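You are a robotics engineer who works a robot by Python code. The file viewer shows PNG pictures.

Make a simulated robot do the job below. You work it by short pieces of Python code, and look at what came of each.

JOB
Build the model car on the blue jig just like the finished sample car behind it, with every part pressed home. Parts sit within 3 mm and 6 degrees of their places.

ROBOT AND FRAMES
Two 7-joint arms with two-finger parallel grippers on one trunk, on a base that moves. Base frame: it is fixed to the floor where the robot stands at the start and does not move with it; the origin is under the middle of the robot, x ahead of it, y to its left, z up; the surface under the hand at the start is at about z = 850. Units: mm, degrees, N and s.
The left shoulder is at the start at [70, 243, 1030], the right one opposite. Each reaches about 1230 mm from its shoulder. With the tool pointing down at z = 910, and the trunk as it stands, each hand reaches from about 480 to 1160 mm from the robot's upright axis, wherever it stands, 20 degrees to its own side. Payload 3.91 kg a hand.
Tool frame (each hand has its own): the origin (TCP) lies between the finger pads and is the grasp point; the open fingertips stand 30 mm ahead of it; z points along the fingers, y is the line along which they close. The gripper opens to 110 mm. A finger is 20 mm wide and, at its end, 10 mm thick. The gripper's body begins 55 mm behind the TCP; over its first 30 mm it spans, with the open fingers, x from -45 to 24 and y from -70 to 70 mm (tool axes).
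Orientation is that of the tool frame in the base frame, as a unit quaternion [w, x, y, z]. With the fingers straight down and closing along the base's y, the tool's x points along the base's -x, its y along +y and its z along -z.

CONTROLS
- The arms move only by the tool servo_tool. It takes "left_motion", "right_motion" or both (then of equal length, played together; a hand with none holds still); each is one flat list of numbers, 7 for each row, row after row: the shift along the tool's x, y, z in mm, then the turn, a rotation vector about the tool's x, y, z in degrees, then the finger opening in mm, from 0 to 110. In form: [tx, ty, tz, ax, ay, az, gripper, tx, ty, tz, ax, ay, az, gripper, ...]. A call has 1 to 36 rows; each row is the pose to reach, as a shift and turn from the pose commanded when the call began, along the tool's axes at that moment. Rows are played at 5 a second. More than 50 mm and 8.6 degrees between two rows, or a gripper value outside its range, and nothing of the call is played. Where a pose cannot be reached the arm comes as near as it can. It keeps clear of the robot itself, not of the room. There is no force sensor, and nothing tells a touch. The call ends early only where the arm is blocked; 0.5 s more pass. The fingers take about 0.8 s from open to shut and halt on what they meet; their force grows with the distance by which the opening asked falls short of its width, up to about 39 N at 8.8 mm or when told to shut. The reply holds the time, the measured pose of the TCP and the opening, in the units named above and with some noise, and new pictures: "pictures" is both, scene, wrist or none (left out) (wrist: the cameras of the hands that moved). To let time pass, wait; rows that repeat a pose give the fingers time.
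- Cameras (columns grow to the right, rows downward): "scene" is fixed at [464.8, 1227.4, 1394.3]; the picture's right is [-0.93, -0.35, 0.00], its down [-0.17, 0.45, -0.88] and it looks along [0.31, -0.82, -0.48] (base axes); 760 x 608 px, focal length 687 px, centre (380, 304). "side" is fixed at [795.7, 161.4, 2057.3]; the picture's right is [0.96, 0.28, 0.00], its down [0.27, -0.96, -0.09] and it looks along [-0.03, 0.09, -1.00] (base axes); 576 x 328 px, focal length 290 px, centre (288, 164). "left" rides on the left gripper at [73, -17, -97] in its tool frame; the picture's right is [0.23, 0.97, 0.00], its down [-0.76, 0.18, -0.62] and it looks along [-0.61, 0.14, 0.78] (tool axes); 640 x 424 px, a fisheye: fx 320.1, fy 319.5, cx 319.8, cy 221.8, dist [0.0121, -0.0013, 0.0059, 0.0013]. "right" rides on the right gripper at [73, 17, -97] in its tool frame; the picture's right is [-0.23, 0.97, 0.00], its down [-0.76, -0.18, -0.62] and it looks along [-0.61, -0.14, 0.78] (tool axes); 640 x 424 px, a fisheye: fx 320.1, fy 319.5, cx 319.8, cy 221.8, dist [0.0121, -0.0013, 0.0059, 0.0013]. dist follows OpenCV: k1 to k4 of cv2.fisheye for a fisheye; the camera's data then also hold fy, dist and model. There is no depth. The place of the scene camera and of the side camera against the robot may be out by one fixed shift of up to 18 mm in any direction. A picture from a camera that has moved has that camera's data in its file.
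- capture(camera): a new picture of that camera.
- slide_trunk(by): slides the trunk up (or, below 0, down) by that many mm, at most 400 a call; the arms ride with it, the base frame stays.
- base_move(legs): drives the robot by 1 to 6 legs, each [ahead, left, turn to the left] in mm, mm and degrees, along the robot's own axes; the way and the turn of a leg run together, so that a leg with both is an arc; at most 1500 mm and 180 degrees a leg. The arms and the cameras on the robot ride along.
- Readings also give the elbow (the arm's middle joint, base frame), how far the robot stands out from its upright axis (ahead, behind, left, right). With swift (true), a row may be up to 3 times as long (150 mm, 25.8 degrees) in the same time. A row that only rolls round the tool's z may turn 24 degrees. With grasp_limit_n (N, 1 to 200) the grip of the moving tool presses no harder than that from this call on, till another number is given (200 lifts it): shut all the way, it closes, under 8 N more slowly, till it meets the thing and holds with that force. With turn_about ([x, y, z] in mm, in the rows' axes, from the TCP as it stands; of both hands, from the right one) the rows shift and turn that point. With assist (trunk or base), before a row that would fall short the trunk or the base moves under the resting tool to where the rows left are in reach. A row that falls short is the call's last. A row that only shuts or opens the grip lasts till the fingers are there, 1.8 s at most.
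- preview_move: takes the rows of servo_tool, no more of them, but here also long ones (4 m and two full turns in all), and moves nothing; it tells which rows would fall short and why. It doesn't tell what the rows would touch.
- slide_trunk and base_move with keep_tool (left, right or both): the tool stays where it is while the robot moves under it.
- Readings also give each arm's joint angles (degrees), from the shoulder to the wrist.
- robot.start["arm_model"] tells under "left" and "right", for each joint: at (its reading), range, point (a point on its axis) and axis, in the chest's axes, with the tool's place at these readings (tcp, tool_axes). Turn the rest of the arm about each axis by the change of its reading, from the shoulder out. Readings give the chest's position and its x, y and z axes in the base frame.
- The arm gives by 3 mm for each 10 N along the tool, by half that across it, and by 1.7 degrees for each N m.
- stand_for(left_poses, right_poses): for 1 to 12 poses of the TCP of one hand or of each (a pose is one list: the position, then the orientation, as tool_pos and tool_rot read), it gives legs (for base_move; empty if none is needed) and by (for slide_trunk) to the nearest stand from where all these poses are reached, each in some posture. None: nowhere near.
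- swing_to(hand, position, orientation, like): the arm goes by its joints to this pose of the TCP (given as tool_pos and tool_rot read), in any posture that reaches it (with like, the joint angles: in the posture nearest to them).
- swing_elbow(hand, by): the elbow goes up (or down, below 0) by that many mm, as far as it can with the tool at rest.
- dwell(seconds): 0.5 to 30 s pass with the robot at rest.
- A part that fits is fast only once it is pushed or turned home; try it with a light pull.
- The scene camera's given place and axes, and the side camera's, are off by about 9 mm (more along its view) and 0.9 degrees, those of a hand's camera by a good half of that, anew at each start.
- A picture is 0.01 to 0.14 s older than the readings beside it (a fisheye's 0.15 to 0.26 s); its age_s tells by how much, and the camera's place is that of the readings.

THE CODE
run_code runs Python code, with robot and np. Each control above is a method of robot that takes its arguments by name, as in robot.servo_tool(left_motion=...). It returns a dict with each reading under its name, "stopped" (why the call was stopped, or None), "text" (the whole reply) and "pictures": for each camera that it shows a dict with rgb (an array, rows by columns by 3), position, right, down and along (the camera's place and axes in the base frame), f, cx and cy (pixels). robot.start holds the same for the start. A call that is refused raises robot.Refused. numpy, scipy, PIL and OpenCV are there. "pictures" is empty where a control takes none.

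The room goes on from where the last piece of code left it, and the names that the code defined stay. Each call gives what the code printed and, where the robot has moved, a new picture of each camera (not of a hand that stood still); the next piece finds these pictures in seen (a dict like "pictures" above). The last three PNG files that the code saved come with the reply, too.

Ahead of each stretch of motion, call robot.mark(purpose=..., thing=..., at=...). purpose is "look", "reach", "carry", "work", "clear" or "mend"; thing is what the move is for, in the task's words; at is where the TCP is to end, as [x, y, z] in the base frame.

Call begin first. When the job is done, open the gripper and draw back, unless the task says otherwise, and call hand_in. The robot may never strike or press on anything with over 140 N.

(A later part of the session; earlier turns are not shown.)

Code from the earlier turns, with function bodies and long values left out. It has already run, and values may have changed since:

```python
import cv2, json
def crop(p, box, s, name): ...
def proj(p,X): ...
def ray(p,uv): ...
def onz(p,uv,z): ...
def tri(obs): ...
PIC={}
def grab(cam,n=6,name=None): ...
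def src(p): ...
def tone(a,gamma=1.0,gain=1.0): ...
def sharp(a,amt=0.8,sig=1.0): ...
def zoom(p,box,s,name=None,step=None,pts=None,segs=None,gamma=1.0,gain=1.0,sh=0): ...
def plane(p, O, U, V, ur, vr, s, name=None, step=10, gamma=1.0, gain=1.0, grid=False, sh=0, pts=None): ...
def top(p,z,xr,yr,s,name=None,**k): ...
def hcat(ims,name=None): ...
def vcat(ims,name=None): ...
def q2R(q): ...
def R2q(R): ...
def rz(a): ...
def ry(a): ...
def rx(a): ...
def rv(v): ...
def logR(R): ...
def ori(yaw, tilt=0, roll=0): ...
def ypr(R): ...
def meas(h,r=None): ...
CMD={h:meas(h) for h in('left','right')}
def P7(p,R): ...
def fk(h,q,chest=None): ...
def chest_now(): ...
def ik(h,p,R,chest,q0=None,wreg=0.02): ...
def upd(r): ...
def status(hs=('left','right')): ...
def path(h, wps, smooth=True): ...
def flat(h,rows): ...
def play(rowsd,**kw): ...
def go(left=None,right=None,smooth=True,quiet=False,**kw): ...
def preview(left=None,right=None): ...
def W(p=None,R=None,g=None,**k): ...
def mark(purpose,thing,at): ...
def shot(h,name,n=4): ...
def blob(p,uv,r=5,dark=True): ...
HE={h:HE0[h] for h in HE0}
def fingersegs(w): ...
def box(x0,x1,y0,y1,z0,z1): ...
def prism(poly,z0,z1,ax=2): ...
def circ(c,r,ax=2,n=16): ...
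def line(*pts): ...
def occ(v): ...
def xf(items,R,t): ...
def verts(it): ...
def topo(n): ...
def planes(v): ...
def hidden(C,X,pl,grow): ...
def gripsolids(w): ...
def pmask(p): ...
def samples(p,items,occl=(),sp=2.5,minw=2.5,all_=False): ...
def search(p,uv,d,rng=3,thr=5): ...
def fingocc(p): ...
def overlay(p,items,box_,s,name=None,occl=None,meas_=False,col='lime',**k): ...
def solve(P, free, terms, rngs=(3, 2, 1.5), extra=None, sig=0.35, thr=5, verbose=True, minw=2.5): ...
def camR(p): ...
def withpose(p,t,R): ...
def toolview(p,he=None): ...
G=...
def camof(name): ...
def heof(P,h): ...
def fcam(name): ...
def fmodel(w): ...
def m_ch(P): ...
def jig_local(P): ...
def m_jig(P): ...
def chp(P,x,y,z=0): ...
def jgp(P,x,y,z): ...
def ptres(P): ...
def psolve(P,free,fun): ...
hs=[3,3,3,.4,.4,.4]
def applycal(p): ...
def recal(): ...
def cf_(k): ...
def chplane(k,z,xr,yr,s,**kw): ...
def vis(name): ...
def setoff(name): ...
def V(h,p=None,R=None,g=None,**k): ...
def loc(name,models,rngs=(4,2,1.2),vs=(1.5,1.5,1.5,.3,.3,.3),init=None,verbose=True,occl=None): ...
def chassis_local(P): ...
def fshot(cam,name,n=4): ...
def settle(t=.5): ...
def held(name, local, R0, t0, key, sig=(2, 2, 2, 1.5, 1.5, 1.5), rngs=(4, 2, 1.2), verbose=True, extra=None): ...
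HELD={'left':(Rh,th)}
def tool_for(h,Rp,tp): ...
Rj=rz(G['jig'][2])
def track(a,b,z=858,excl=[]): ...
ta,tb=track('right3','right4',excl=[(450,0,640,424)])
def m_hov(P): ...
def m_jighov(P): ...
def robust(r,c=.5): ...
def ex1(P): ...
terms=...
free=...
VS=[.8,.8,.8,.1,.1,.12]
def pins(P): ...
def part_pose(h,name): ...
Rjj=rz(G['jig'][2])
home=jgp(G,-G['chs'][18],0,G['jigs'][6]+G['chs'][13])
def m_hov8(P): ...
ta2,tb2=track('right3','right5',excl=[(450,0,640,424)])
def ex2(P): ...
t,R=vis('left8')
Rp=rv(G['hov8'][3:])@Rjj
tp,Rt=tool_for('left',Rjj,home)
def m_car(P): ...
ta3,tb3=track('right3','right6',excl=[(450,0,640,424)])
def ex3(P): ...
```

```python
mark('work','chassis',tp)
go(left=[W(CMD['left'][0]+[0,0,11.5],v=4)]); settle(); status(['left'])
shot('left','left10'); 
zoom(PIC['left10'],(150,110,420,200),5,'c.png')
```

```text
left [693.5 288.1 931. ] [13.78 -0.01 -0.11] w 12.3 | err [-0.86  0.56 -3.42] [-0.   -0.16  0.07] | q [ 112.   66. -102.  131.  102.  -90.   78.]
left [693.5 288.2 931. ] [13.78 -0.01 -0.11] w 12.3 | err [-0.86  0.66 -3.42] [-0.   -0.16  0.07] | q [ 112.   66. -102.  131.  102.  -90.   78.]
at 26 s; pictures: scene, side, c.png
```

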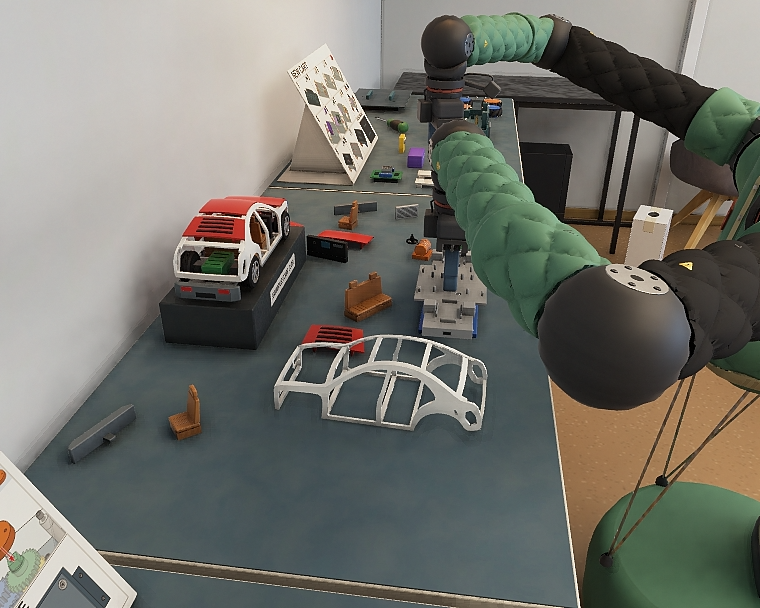

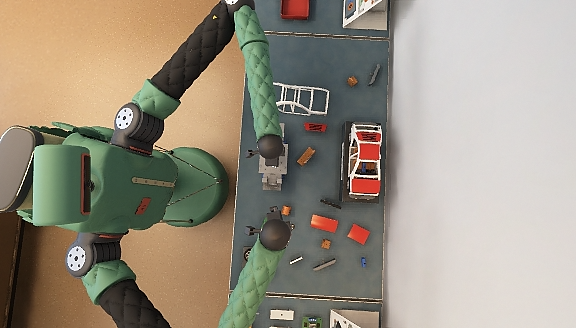

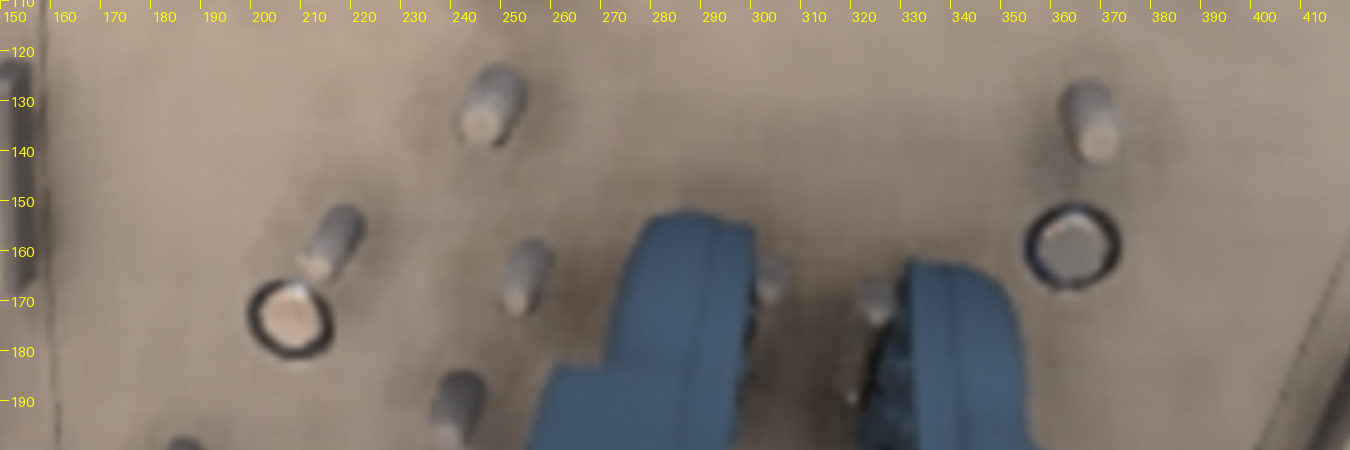

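```python
for k in('scene1','side0'): applycal(PIC[k])
G['pl']=np.array([1035,355,-76.7,158,66,65.])
def m_pl(P):
    x,y,a,L,B,H=P['pl']; return xf([box(-L,L,-B,B,0,H),occ(box(-150,140,-60,60,H,H+115))],rz(a),np.r_[x,y,P['tz']])
def plp(P,sx,sy,sz):
    x,y,a,L,B,H=P['pl']; return rz(a)@np.array([sx*L,sy*B,sz*H])+np.r_[x,y,P['tz']]
obs=[('scene0',(-1,-1,1),(252.3,309.7)),('scene0',(-1,1,1),(159,303)),('scene0',(-1,1,0),(165.5,342)),('scene0',(-1,-1,0),(256,349)),('scene0',(1,-1,1),(305,226)),('right1',(1,-1,1),(562,30.5)),('right1',(1,1,1),(572.3,122)),('right1',(1,1,0),(547.7,106.5)),('left1',(-1,-1,0),(203.7,144.5)),('left1',(1,-1,1),(35.8,177.5))]
psolve(G,{'pl':20},lambda P:np.concatenate([proj(PIC[k],plp(P,*s))[0]-uv for k,s,uv in obs]))
hcat([top(PIC[k],860,(780,890),(270,385),4.3,grid=True) for k in('left0','left1','right3')],'a.png')
hcat([zoom(PIC['scene0'],(335,262,400,327),11),zoom(PIC['right3'],(490,155,560,250),7.5,sh=1)],'b.png')
hcat([top(PIC['right3'],z,(715,875),(-35,125),4.5,grid=True,sh=1) for z in(850,875)],'c.png')
```

```text
rms 0.6043499518132287
   pl [1036.19  357.98  -76.97  158.94   70.66   66.8 ]
at 26 s; pictures: a.png, b.png, c.png
```

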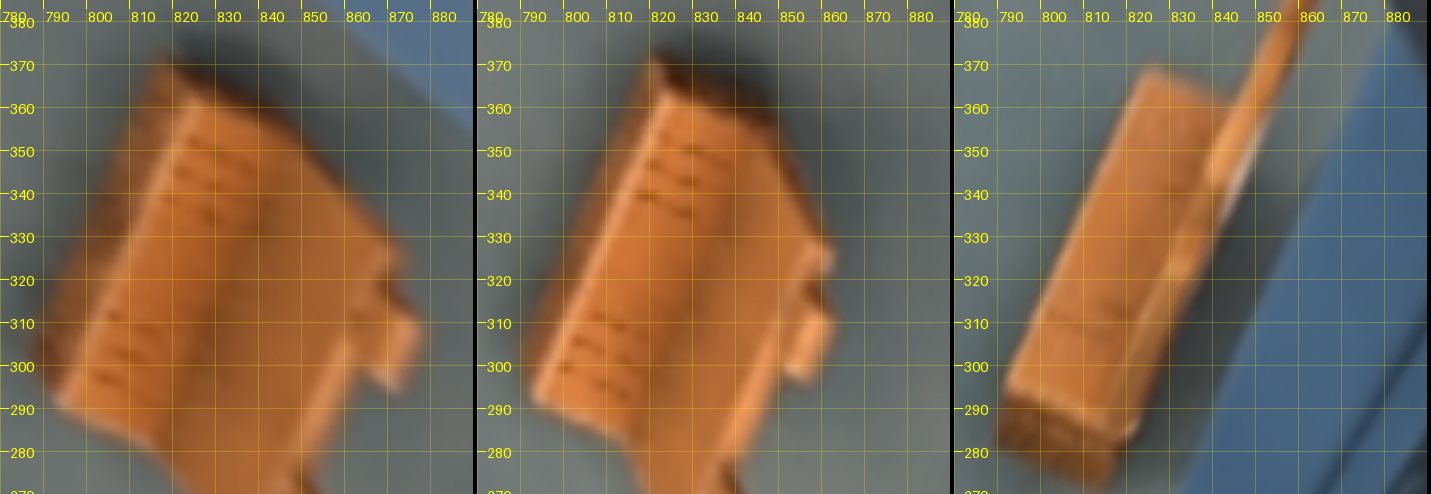

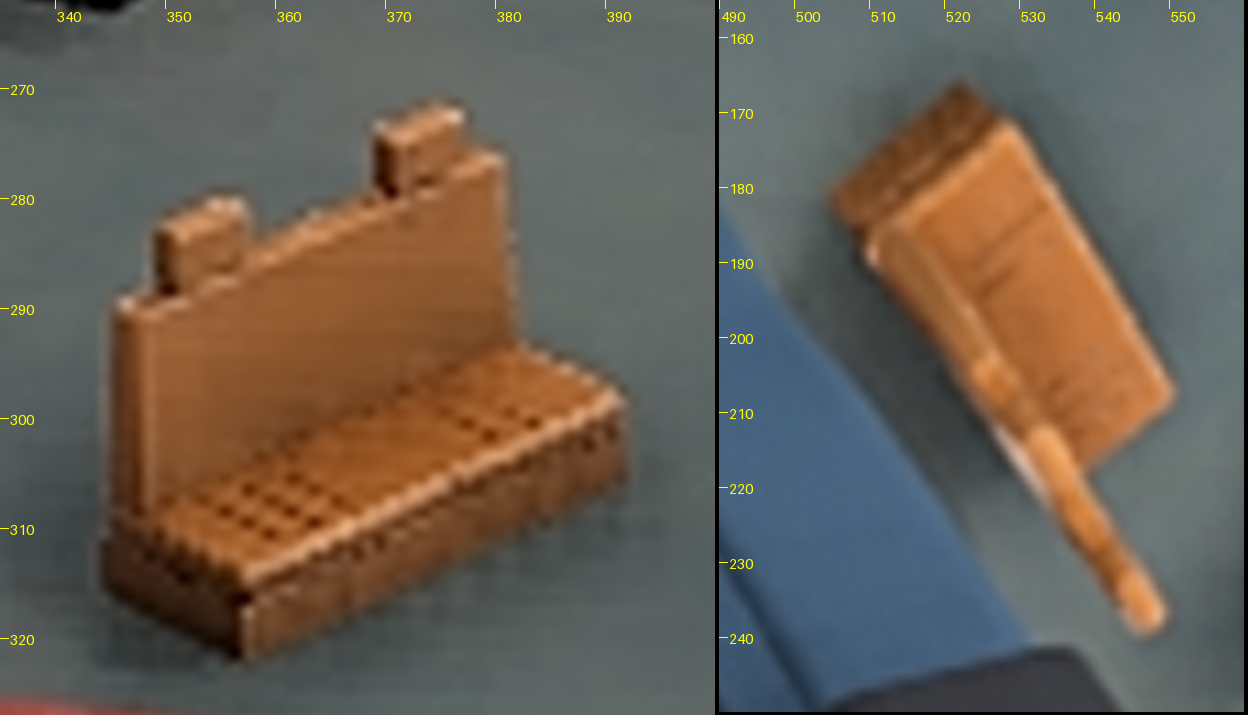

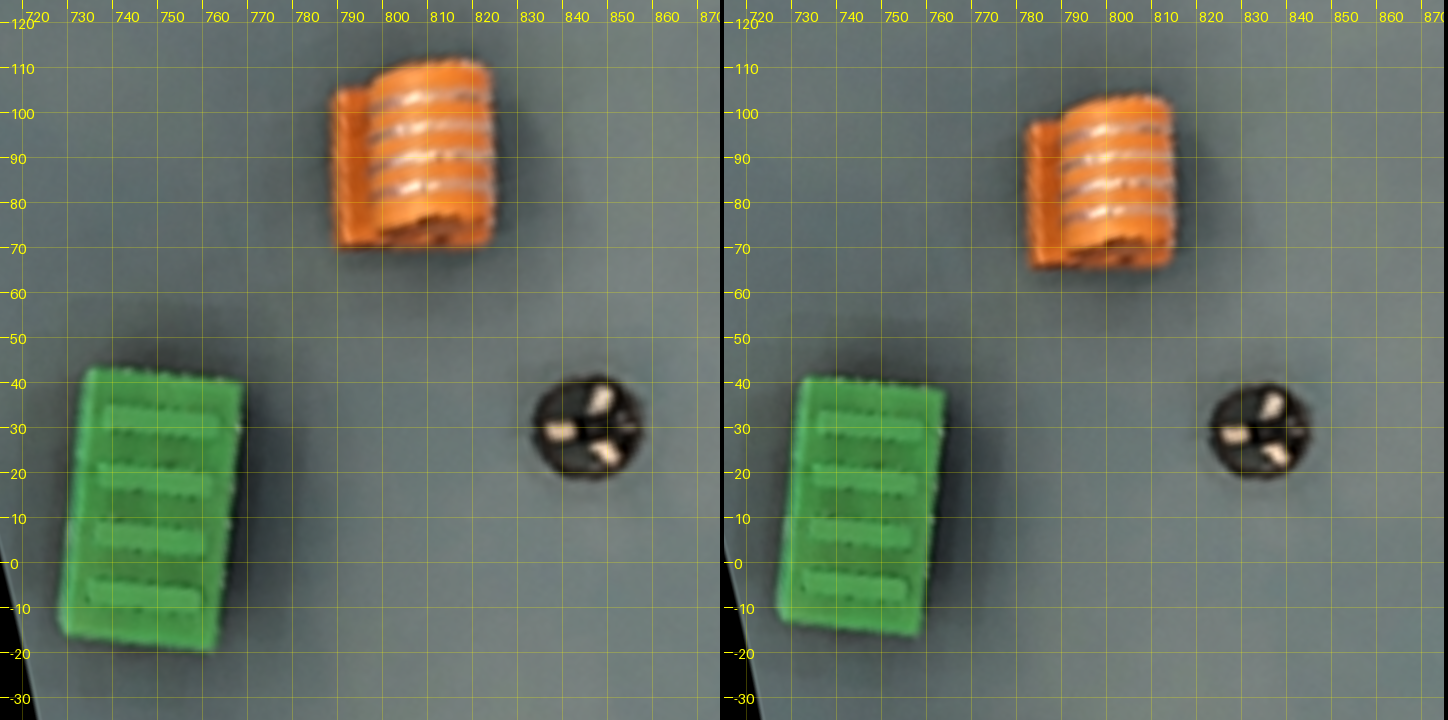

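```python
Rs=rz(-76.9); S0=np.array([1038,349,935.6])
def smp(x,y,z): return S0+Rs@np.array([x,y,z])
def tcp_for_cam(h,c,R): return np.array(c)-R@HE[h][0]
mark('clear','chassis',CMD['left'][0]+[0,0,60])
go(left=[W(CMD['left'][0]-[0,0,3],g=22,n=2)],smooth=False,quiet=True,grasp_limit_n=200)
RA=ori(13,38); pA=tcp_for_cam('left',smp(12,-138,170),RA); print(pA)
mark('look','sample car',pA)
wl=[W(CMD['left'][0]+[0,0,50],v=25),W([800,310,1060],ori(13,15),60),W(pA,RA,100,v=35)]
wr=[W([746,12,935],ori(-4),76,v=20,w=4)]
preview(left=wl)
go(left=wl,right=wr); settle()
shot('left','leftA',8); shot('right','right7')
zoom(PIC['leftA'],(130,0,530,260),3.8,'a.png',sh=1,gamma=.75)
```

```text
[1019.    345.66 1072.37]
left every row is in reach
left [1018.6  346.7 1075.5] [13.35 37.86  0.04] w 100.1 | err [-0.4   1.04  3.13] [-0.    0.14  0.37] | q [ 114.   53. -101.   99.   72.  -76.   62.]
right [745.4  10.2 936.5] [-4.01  0.11  0.  ] w 76.2 | err [-0.6 -1.8  1.5] [-0.   -0.11 -0.01] | q [105.  31. -94. 118. -78.  87. -90.]
at 30 s; pictures: scene, right, left, side, a.png
```

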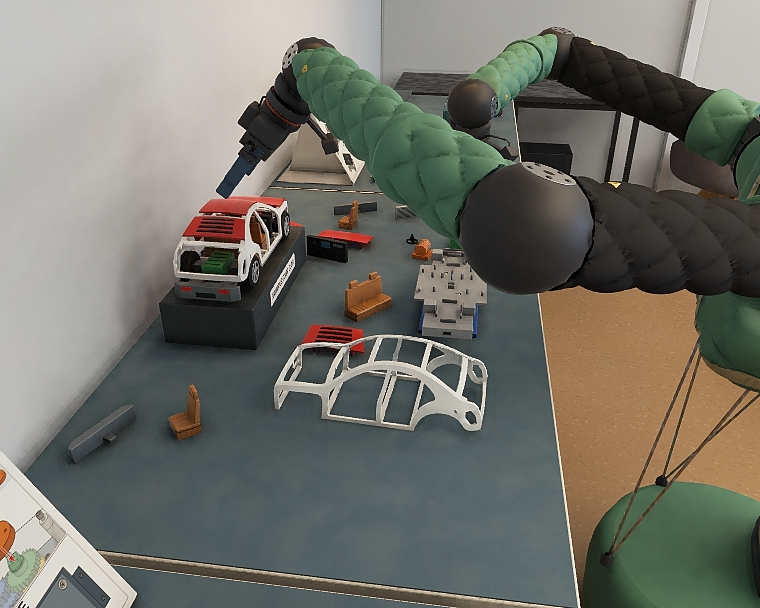

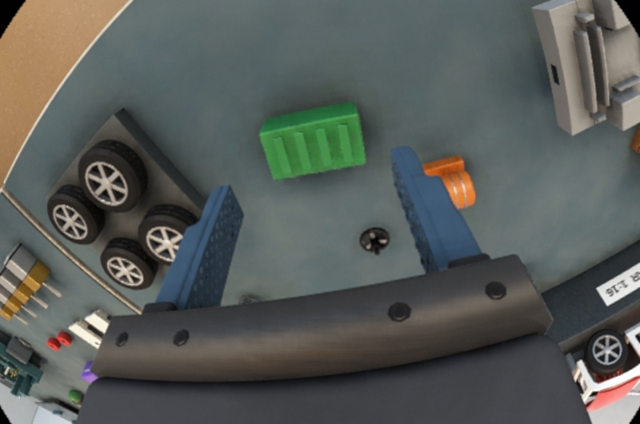

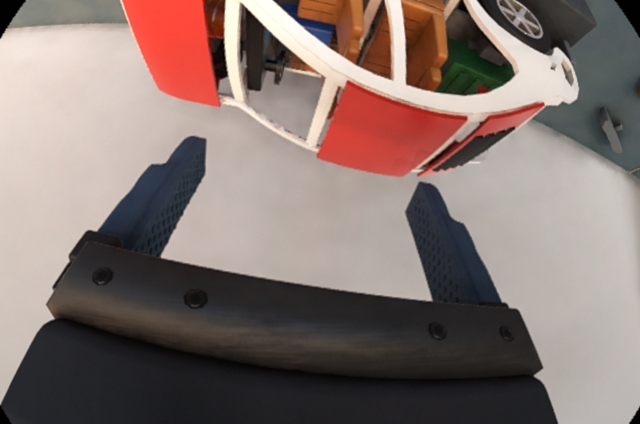

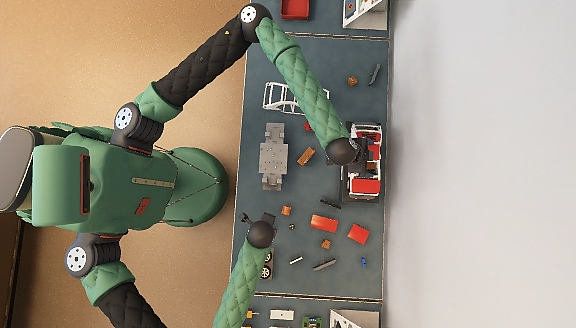

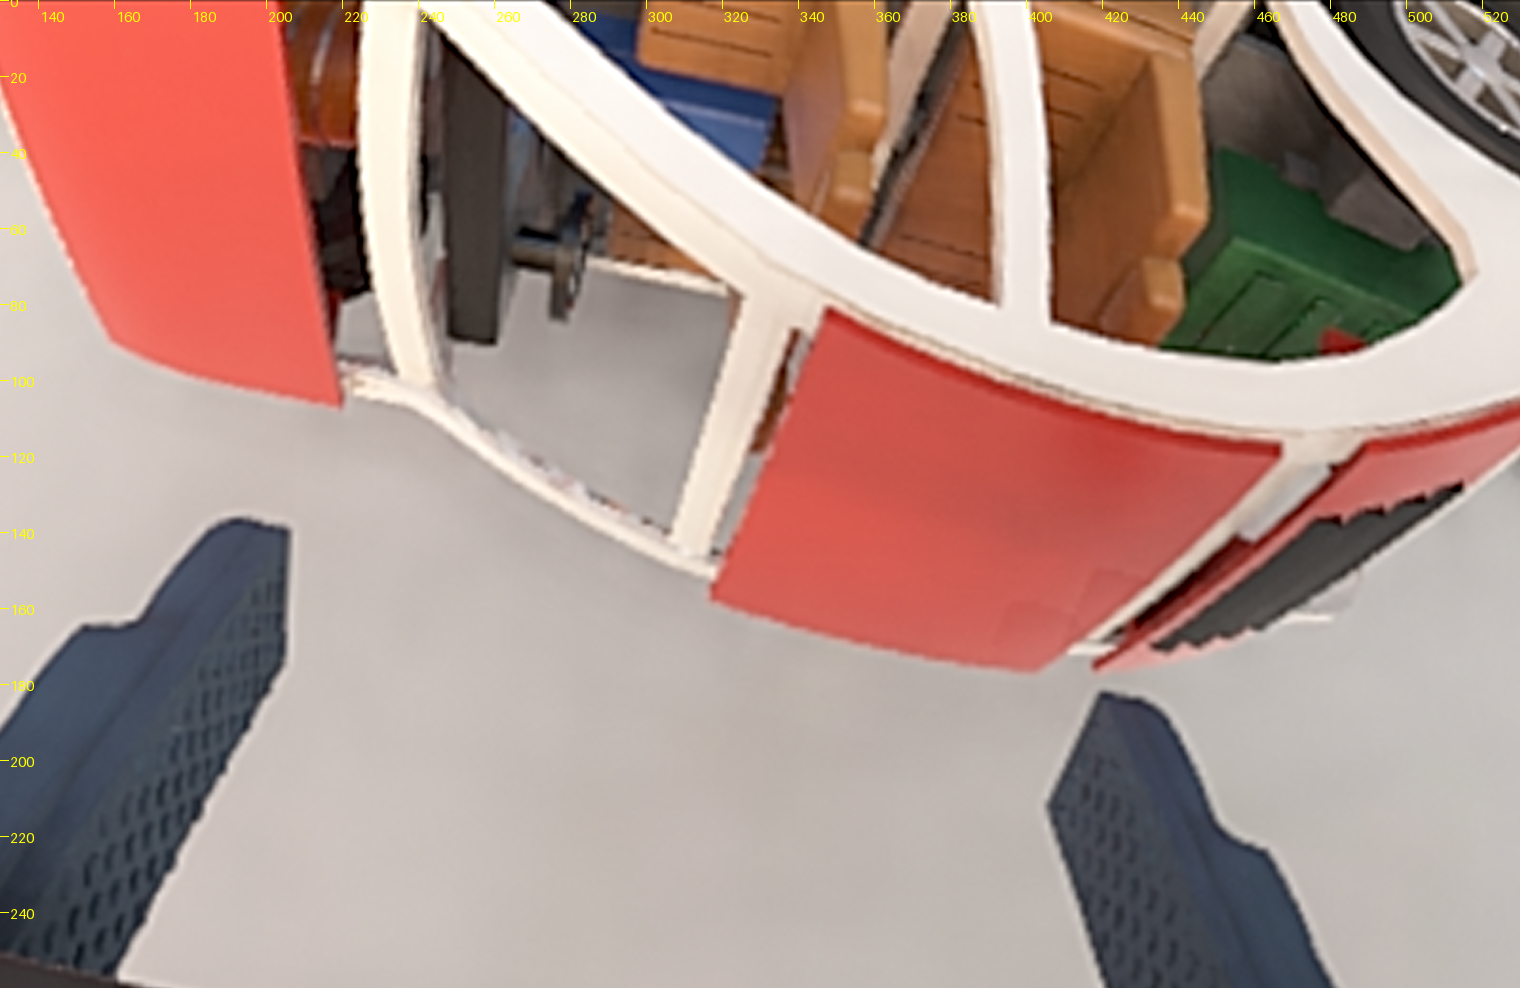

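```python
zoom(PIC['leftA'],(195,0,345,110),9.5,'a.png',sh=1,gamma=.55)
hcat([zoom(PIC['right7'],(345,140,490,265),6,sh=1,gamma=.7),zoom(PIC['right7'],(550,300,640,424),6,sh=1,gamma=.7)],'b.png')
hcat([zoom(PIC['side0'],(340,135,390,200),13,gamma=.7),zoom(PIC['right1'],(395,120,440,155),14,gamma=.8,sh=1)],'c.png')
```

```text
at 30 s; pictures: a.png, b.png, c.png
```

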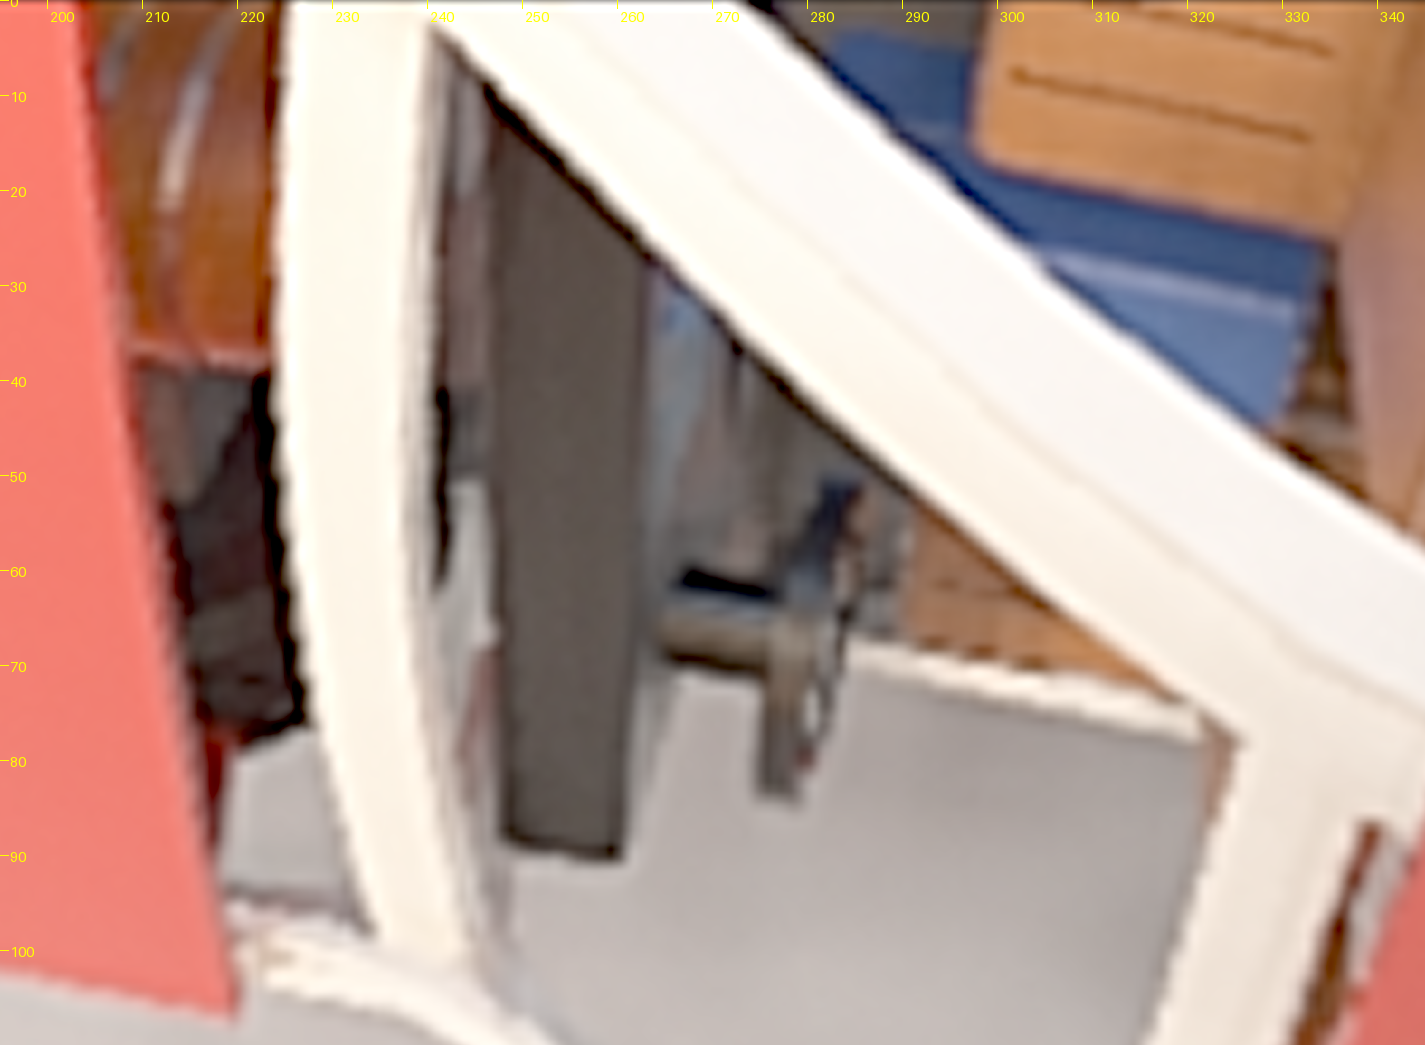

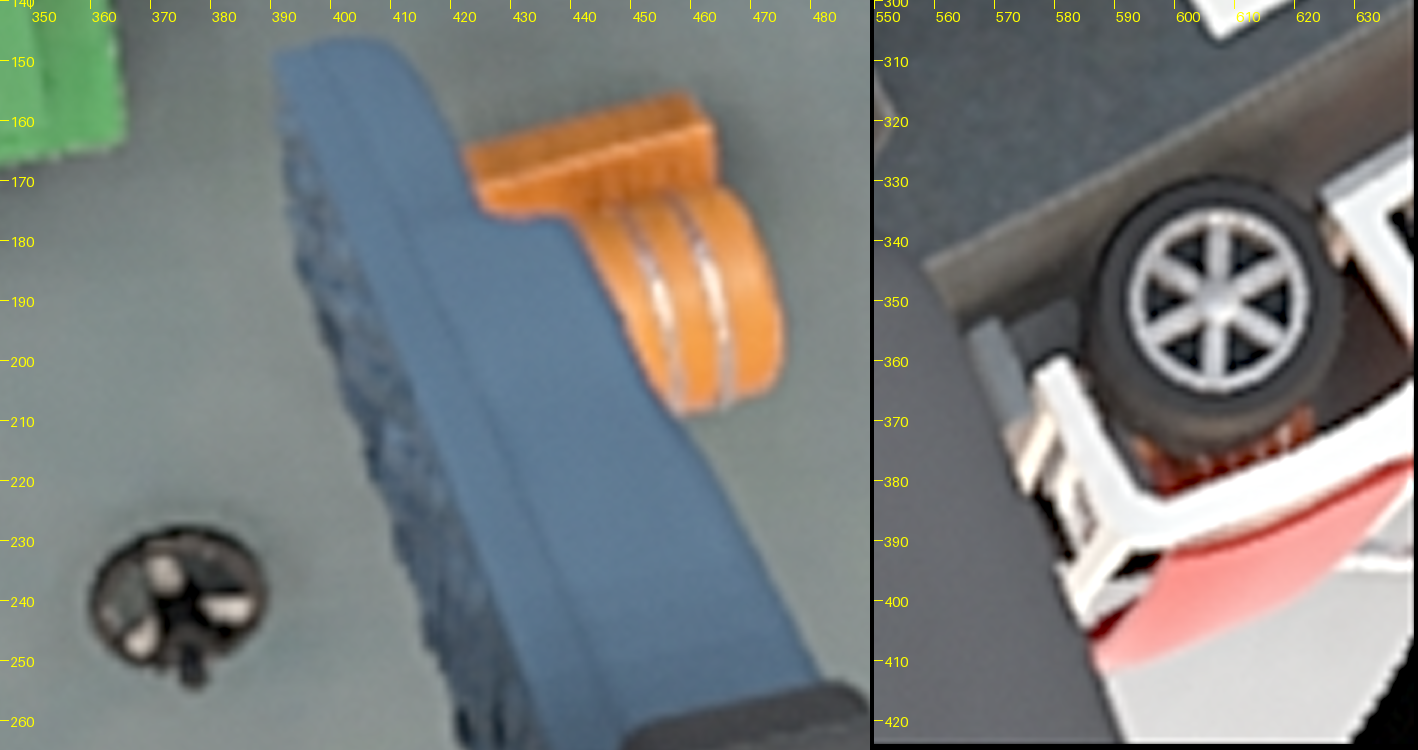

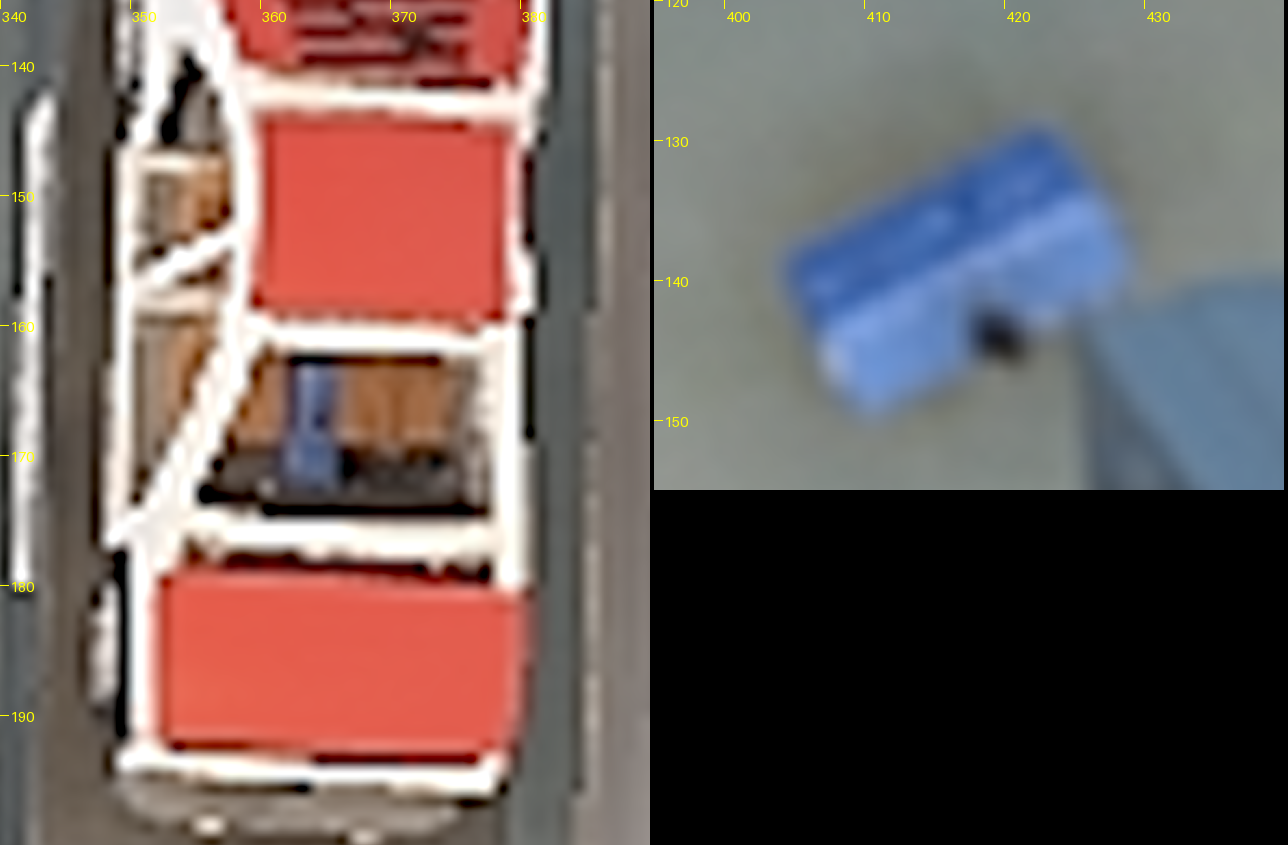

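```python
RB=ori(35,8); pB=tcp_for_cam('left',smp(112,-42,212),RB); print(pB, Rs.T@(pB+RB@np.array([0,55,30])-S0), Rs.T@(pB+RB@np.array([0,-55,30])-S0))
mark('look','sample car',pB)
wl=[W((CMD['left'][0]+pB)/2+[0,0,10],ori(24,23),v=30,w=6),W(pB,RB,110,v=30,w=6)]
preview(left=wl)
go(left=wl); settle()
shot('left','leftB',8)
zoom(PIC['leftB'],(200,0,640,300),3.4,'a.png',sh=1,gamma=.75)
```

```text
[1085.48  290.7  1059.47] [14.96 16.39 94.16] [117.02  57.42  94.16]
left every row is in reach
left [1084.6  290.3 1061. ] [35.15  8.06 -0.39] w 110.1 | err [-0.88 -0.4   1.53] [-0.28 -0.27  0.1 ] | q [110.  36. -99.  72.  97. -94.  70.]
at 33 s; pictures: scene, left, side, a.png
```

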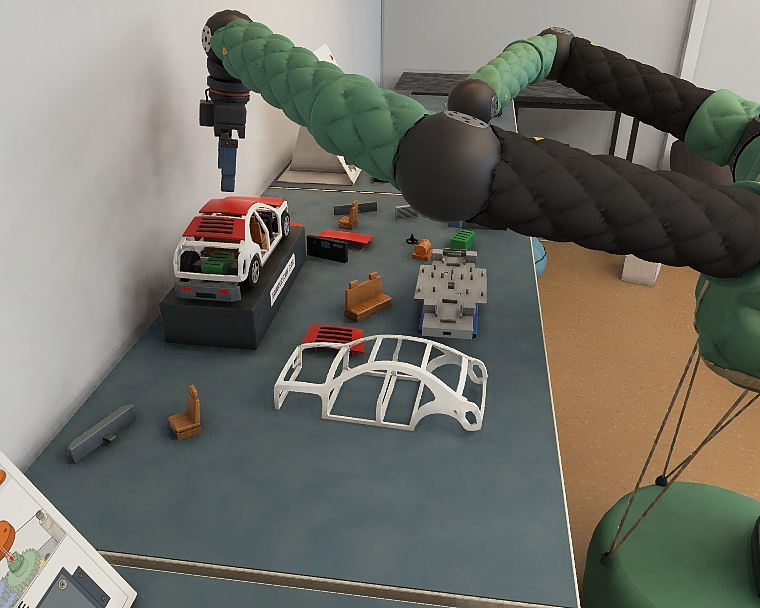

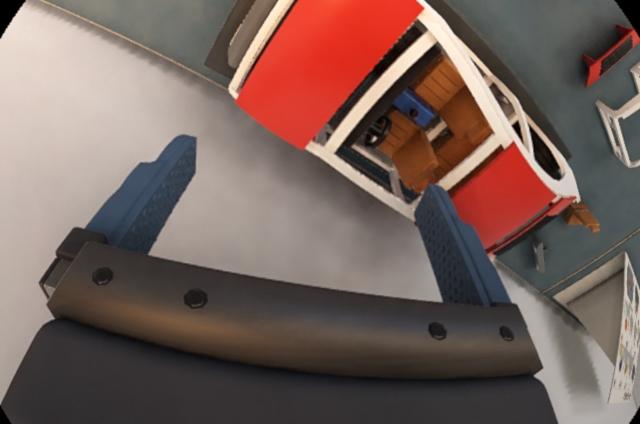

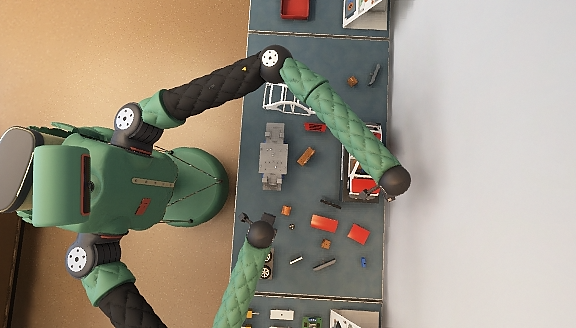

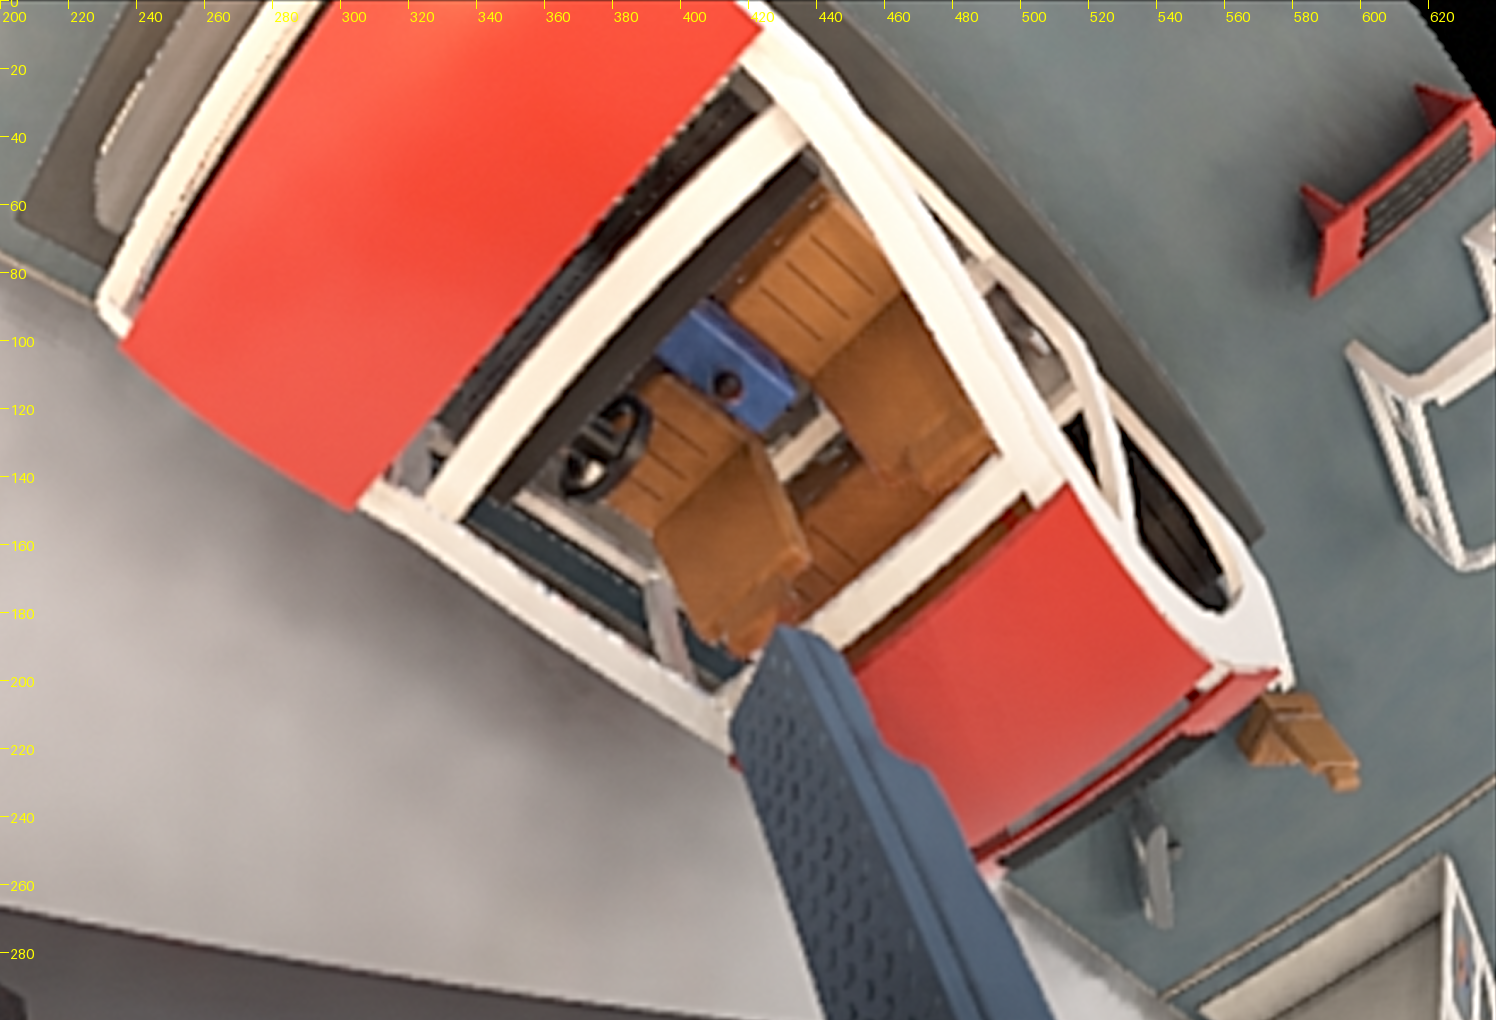

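```python
def insmp(X): return Rs.T@(np.array(X)-S0)
A,B=PIC['leftA'],PIC['leftB']
for nm,a,b in [('console rear top far',(328.5,47),(424.5,127)),('console rear top near',(331,32),(433.5,116.5)),('hood rear far',(220,107),(303,151)),('roof front near',(347.5,80.5),(514.5,142)),('roof rear near',(467,116.5),(556.5,195)),('seatR front inner',(297.5,17),(413,92)),('wheel hub',(279,67),(378,131)),('hood front far',(158,90),(234.5,101.5)),('dash top far rear',(260.5,90),(349,148))]:
    X,e=tri([(A,a),(B,b)]); print(nm,insmp(X),e)
def splane(p,O,U,Vv,ur,vr,s,**k): return plane(p,smp(*O),Rs@np.array(U,float),Rs@np.array(Vv,float),ur,vr,s,**k)
hcat([zoom(B,(350,80,440,160),9,gamma=.5,sh=1),splane(B,(30,0,0),(0,-1,0),(0,0,1),(-45,-5),(12,52),16,gamma=.45,sh=1,step=5)],'a.png')
splane(B,(0,0,15),(1,0,0),(0,1,0),(-20,60),(-50,50),9,gamma=.6,sh=1,grid=True).save('b.png')
```

```text
console rear top far [ 1.46  2.13 26.84] [array([-0.4, -0.6]), array([0.2, 0.6])]
console rear top near [ 1.87 -7.53 24.29] [array([0.4, 0.6]), array([-0.1, -0.6])]
hood rear far [63.81 50.51 55.49] [array([0.1, 0.1]), array([-0.1, -0.2])]
roof front near [ -6.22 -38.97  85.61] [array([0.1, 0.2]), array([-0.1, -0.2])]
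roof rear near [-62.16 -39.5   85.77] [array([0.4, 1.1]), array([-0.3, -0.8])]
seatR front inner [ 23.03 -10.41  20.41] [array([0.2, 0.3]), array([-0.1, -0.3])]
wheel hub [28.29 21.04 35.62] [array([-0. , -0.1]), array([0. , 0.1])]
hood front far [112.79  47.47  50.24] [array([-0., -0.]), array([0., 0.])]
dash top far rear [38.08 38.79 43.57] [array([-0.2, -0.3]), array([0.1, 0.3])]
at 33 s; pictures: a.png, b.png
```

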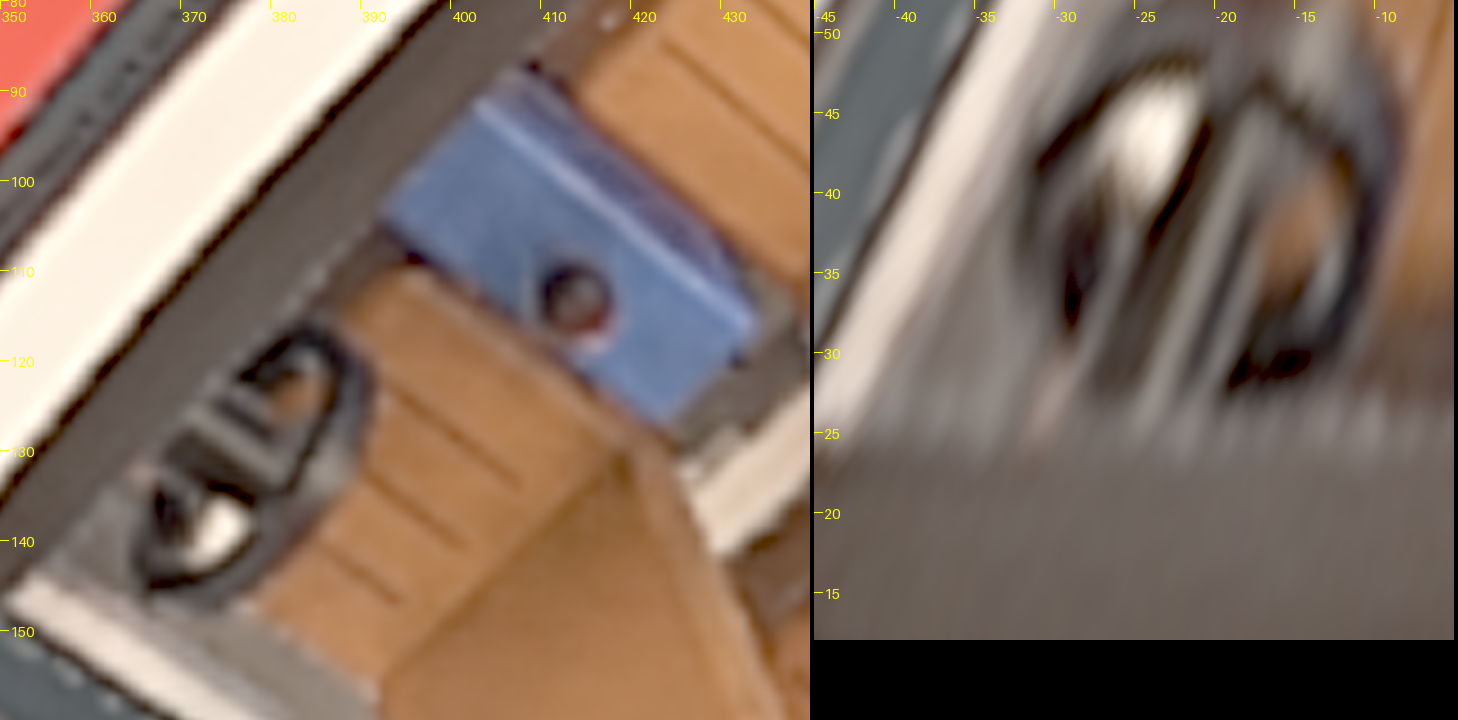

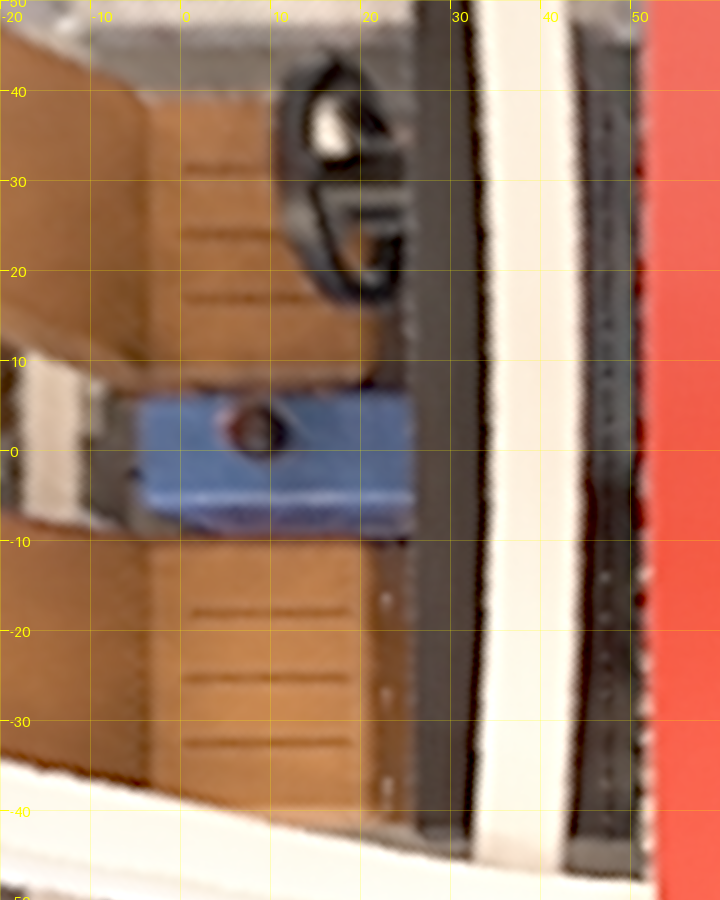

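```python
PARTS={}
def defpart(n,pose,shape,local):
    G[n]=np.array(pose,float); G[n+'_s']=np.array(shape,float)
    loc_=lambda P:local(*P[n+'_s'])
    PARTS[n]=dict(local=loc_,m=lambda P:xf(loc_(P),rz(P[n][2]),np.r_[P[n][:2],P['tz']]))
def ppose(n): return rz(G[n][2]),np.r_[G[n][:2],G['tz']]
def M(n): return PARTS[n]['m']
def cyl(c,r,h0,h1,ax,n=20):
    a=np.linspace(0,2*np.pi,n,endpoint=False); return prism(np.c_[c[0]+r*np.cos(a),c[1]+r*np.sin(a)],h0,h1,ax)
defpart('bat',[745.5,12.5,85],[28,15.5,24],lambda a,b,h:[box(-a,a,-b,b,0,h),occ(box(-21,21,-12,12,h,h+1))])
def engl(a,b,h,r,l,zc): return [box(-a,a,-b,b,0,h),occ(cyl((0,zc),r,-l,l,0)),circ((l,0,zc),r,0,20),circ((-l,0,zc),r,0,20)]
defpart('eng',[805,87,90],[17,16,7,11.5,15,18.5],engl)
def benchl(a,b,h,x0,x1,bb,H,hh): return [box(-a,a,-b,b,0,h),box(x0,x1,-bb,bb,h,H),box(x0+.5,x1-.5,13,28,H,hh),box(x0+.5,x1-.5,-28,-13,H,hh)]
defpart('bench',[818,321,156],[13,40,14,-13,-6,39,46,56],benchl)
hcat([overlay(PIC[k],M('bat')(G),None,480) for k in('right3','right7','scene1')],'a.png')
hcat([overlay(PIC[k],M('eng')(G),None,370) for k in('right3','right7','scene1','left8')],'b.png')
hcat([overlay(PIC[k],M('bench')(G),None,370) for k in('right3','left0','left1','scene1')],'c.png')
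```

```text
at 33 s; pictures: a.png, b.png, c.png
```

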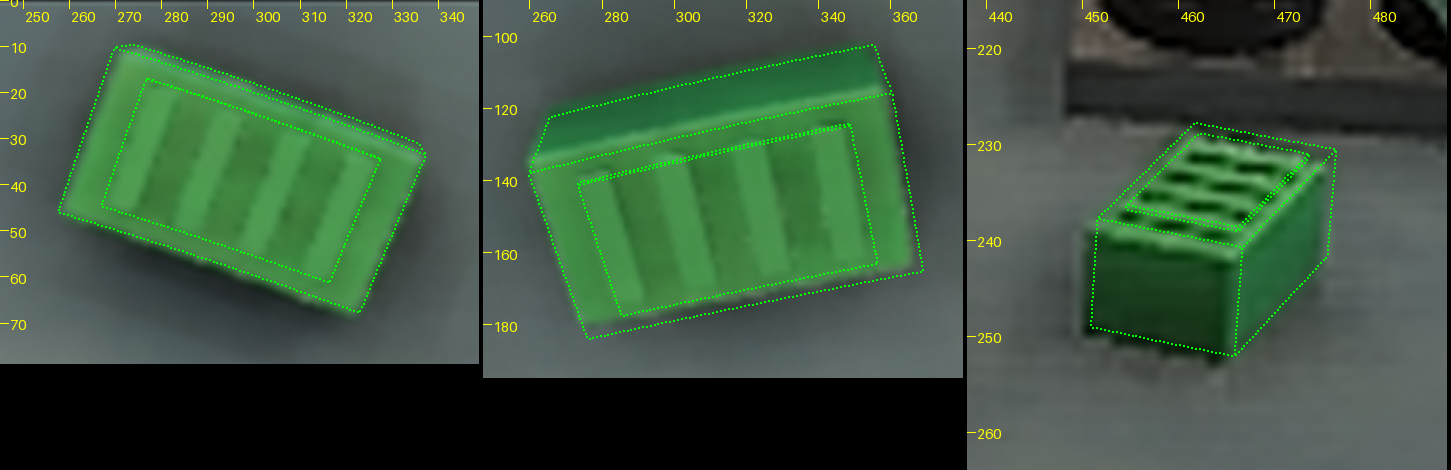

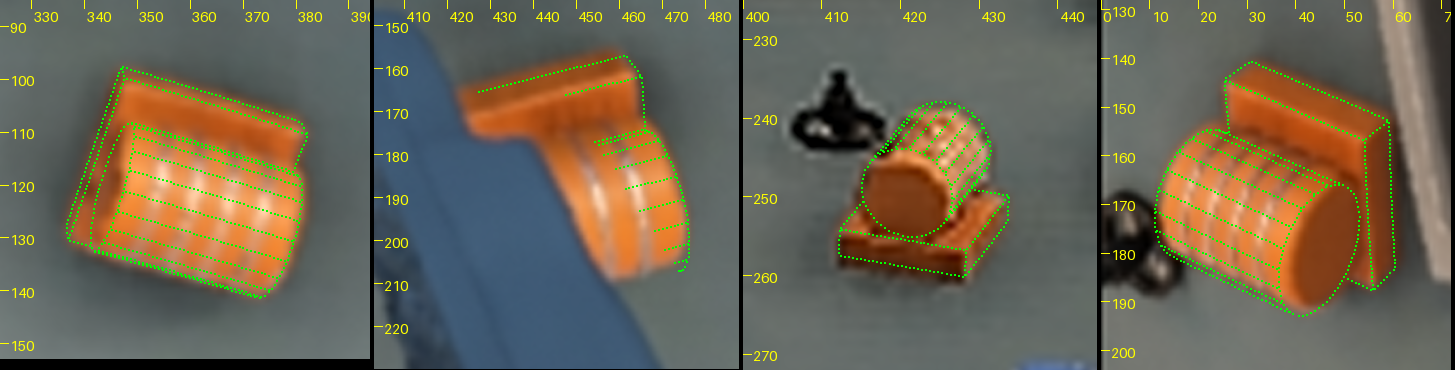

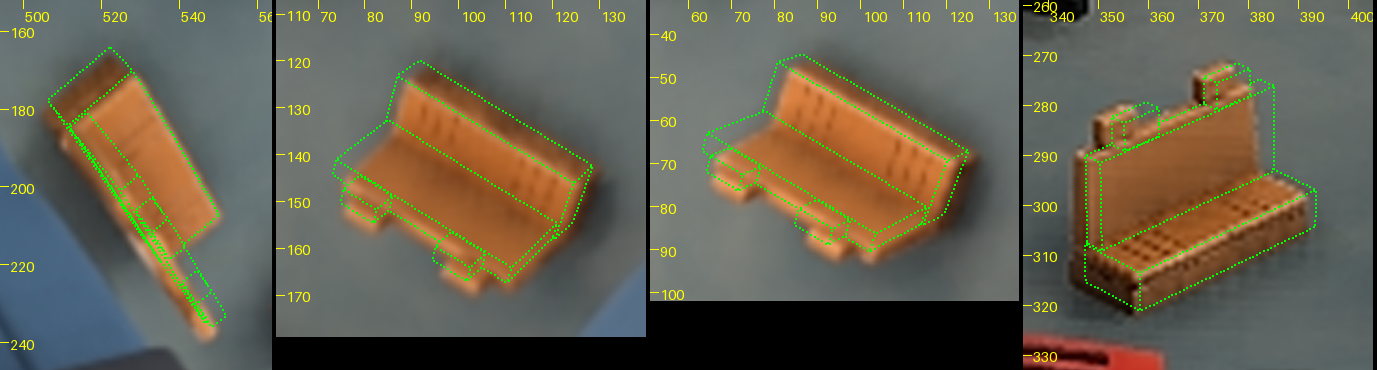

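```python
def benchl(a,b,h,x0,x1,bb,H,hh,rec,y0,y1):
    r2=rec*(hh-h)/(H-h)
    return [box(-a,a,-b,b,0,h),prism([(x0,h),(x1,h),(x1-rec,H),(x0-rec,H)],-bb,bb,1)]+[prism([(x0-rec+.5,H),(x1-rec-.5,H),(x1-r2-.5,hh),(x0-r2+.5,hh)],s*y0,s*y1,1) for s in(-1,1)]
defpart('bench',[820,323,156],[13.5,40,14,-14,-7.5,39,46,56,1.,13,28],benchl)
SC=[6,6,8,.5,.5,.5]
def fitparts(spec,views_free=(),fixshape=(),rngs=(4,2.5,1.5),verbose=True,more={},extra=None,ssig=2,minw=2.5):
    terms=[];fr=dict(more)
    for n,vws in spec.items():
        fr[n]=[5,5,5]
        if n not in fixshape: fr[PARTS[n].get('sk',n+'_s')]=ssig
        terms+=[(n+':'+k,cf_(k),M(n),True) for k in vws]
    for k in views_free:
        G.setdefault('v_'+k,np.zeros(6)); fr['v_'+k]=(VS,0)
    solve(G,fr,terms,rngs,verbose=verbose,extra=extra,minw=minw); recal()
fitparts({'bat':['right3','right7'],'eng':['right3','right7','left8','left9'],'bench':['right3','left0','left1','scene1']},views_free=['right7'])
hcat([overlay(PIC[k],M('bench')(G),None,370) for k in('right3','left0','left1','scene1')],'a.png')
hcat([top(PIC[k],z,(920,1040),(-45,190),3,grid=True,sh=1,gamma=.7) for k,z in(('right0',850),('right1',850),('right3',850),('scene1',850))],'b.png')
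hcat([top(PIC[k],z,(890,970),(645,725),4.5,grid=True,sh=1,gamma=.7) for k,z in(('left0',850),('left1',850),('scene1',850))]+[zoom(PIC['scene1'],(160,378,212,445),6)],'c.png')
```

```text
bat:right3:46/0.51 bat:right7:153/0.19 eng:right3:37/0.41 eng:right7:39/0.27 eng:left8:79/0.28 eng:left9:79/0.37 bench:right3:68/0.20 bench:left0:78/0.22 bench:left1:99/0.28 bench:scene1:65/0.29
   bat [744.12  12.92  83.83] +- [0.29 0.12 0.2 ]
   bat_s [27.36 14.81 25.94] +- [0.08 0.08 0.32]
   eng [804.94  87.13  91.51] +- [0.13 0.13 0.42]
   eng_s [17.4  16.73  6.91 11.06 15.89 16.6 ] +- [0.18 0.13 0.17 0.17 0.13 0.26]
   bench [820.82 323.34 156.16] +- [0.33 0.28 0.25]
   bench_s [ 15.38  40.6   12.78 -14.25  -7.99  37.56  44.82  54.56   0.94  13.6   28.69] +- [0.36 0.25 0.21 0.61 0.49 0.59 0.38 0.7  0.4  1.15 0.91]
   v_right7 [ 0.58  0.64  0.41 -0.   -0.02  0.06] +- [0.37 0.17 0.39 0.1  0.1  0.11]
at 33 s; pictures: a.png, b.png, c.png
```

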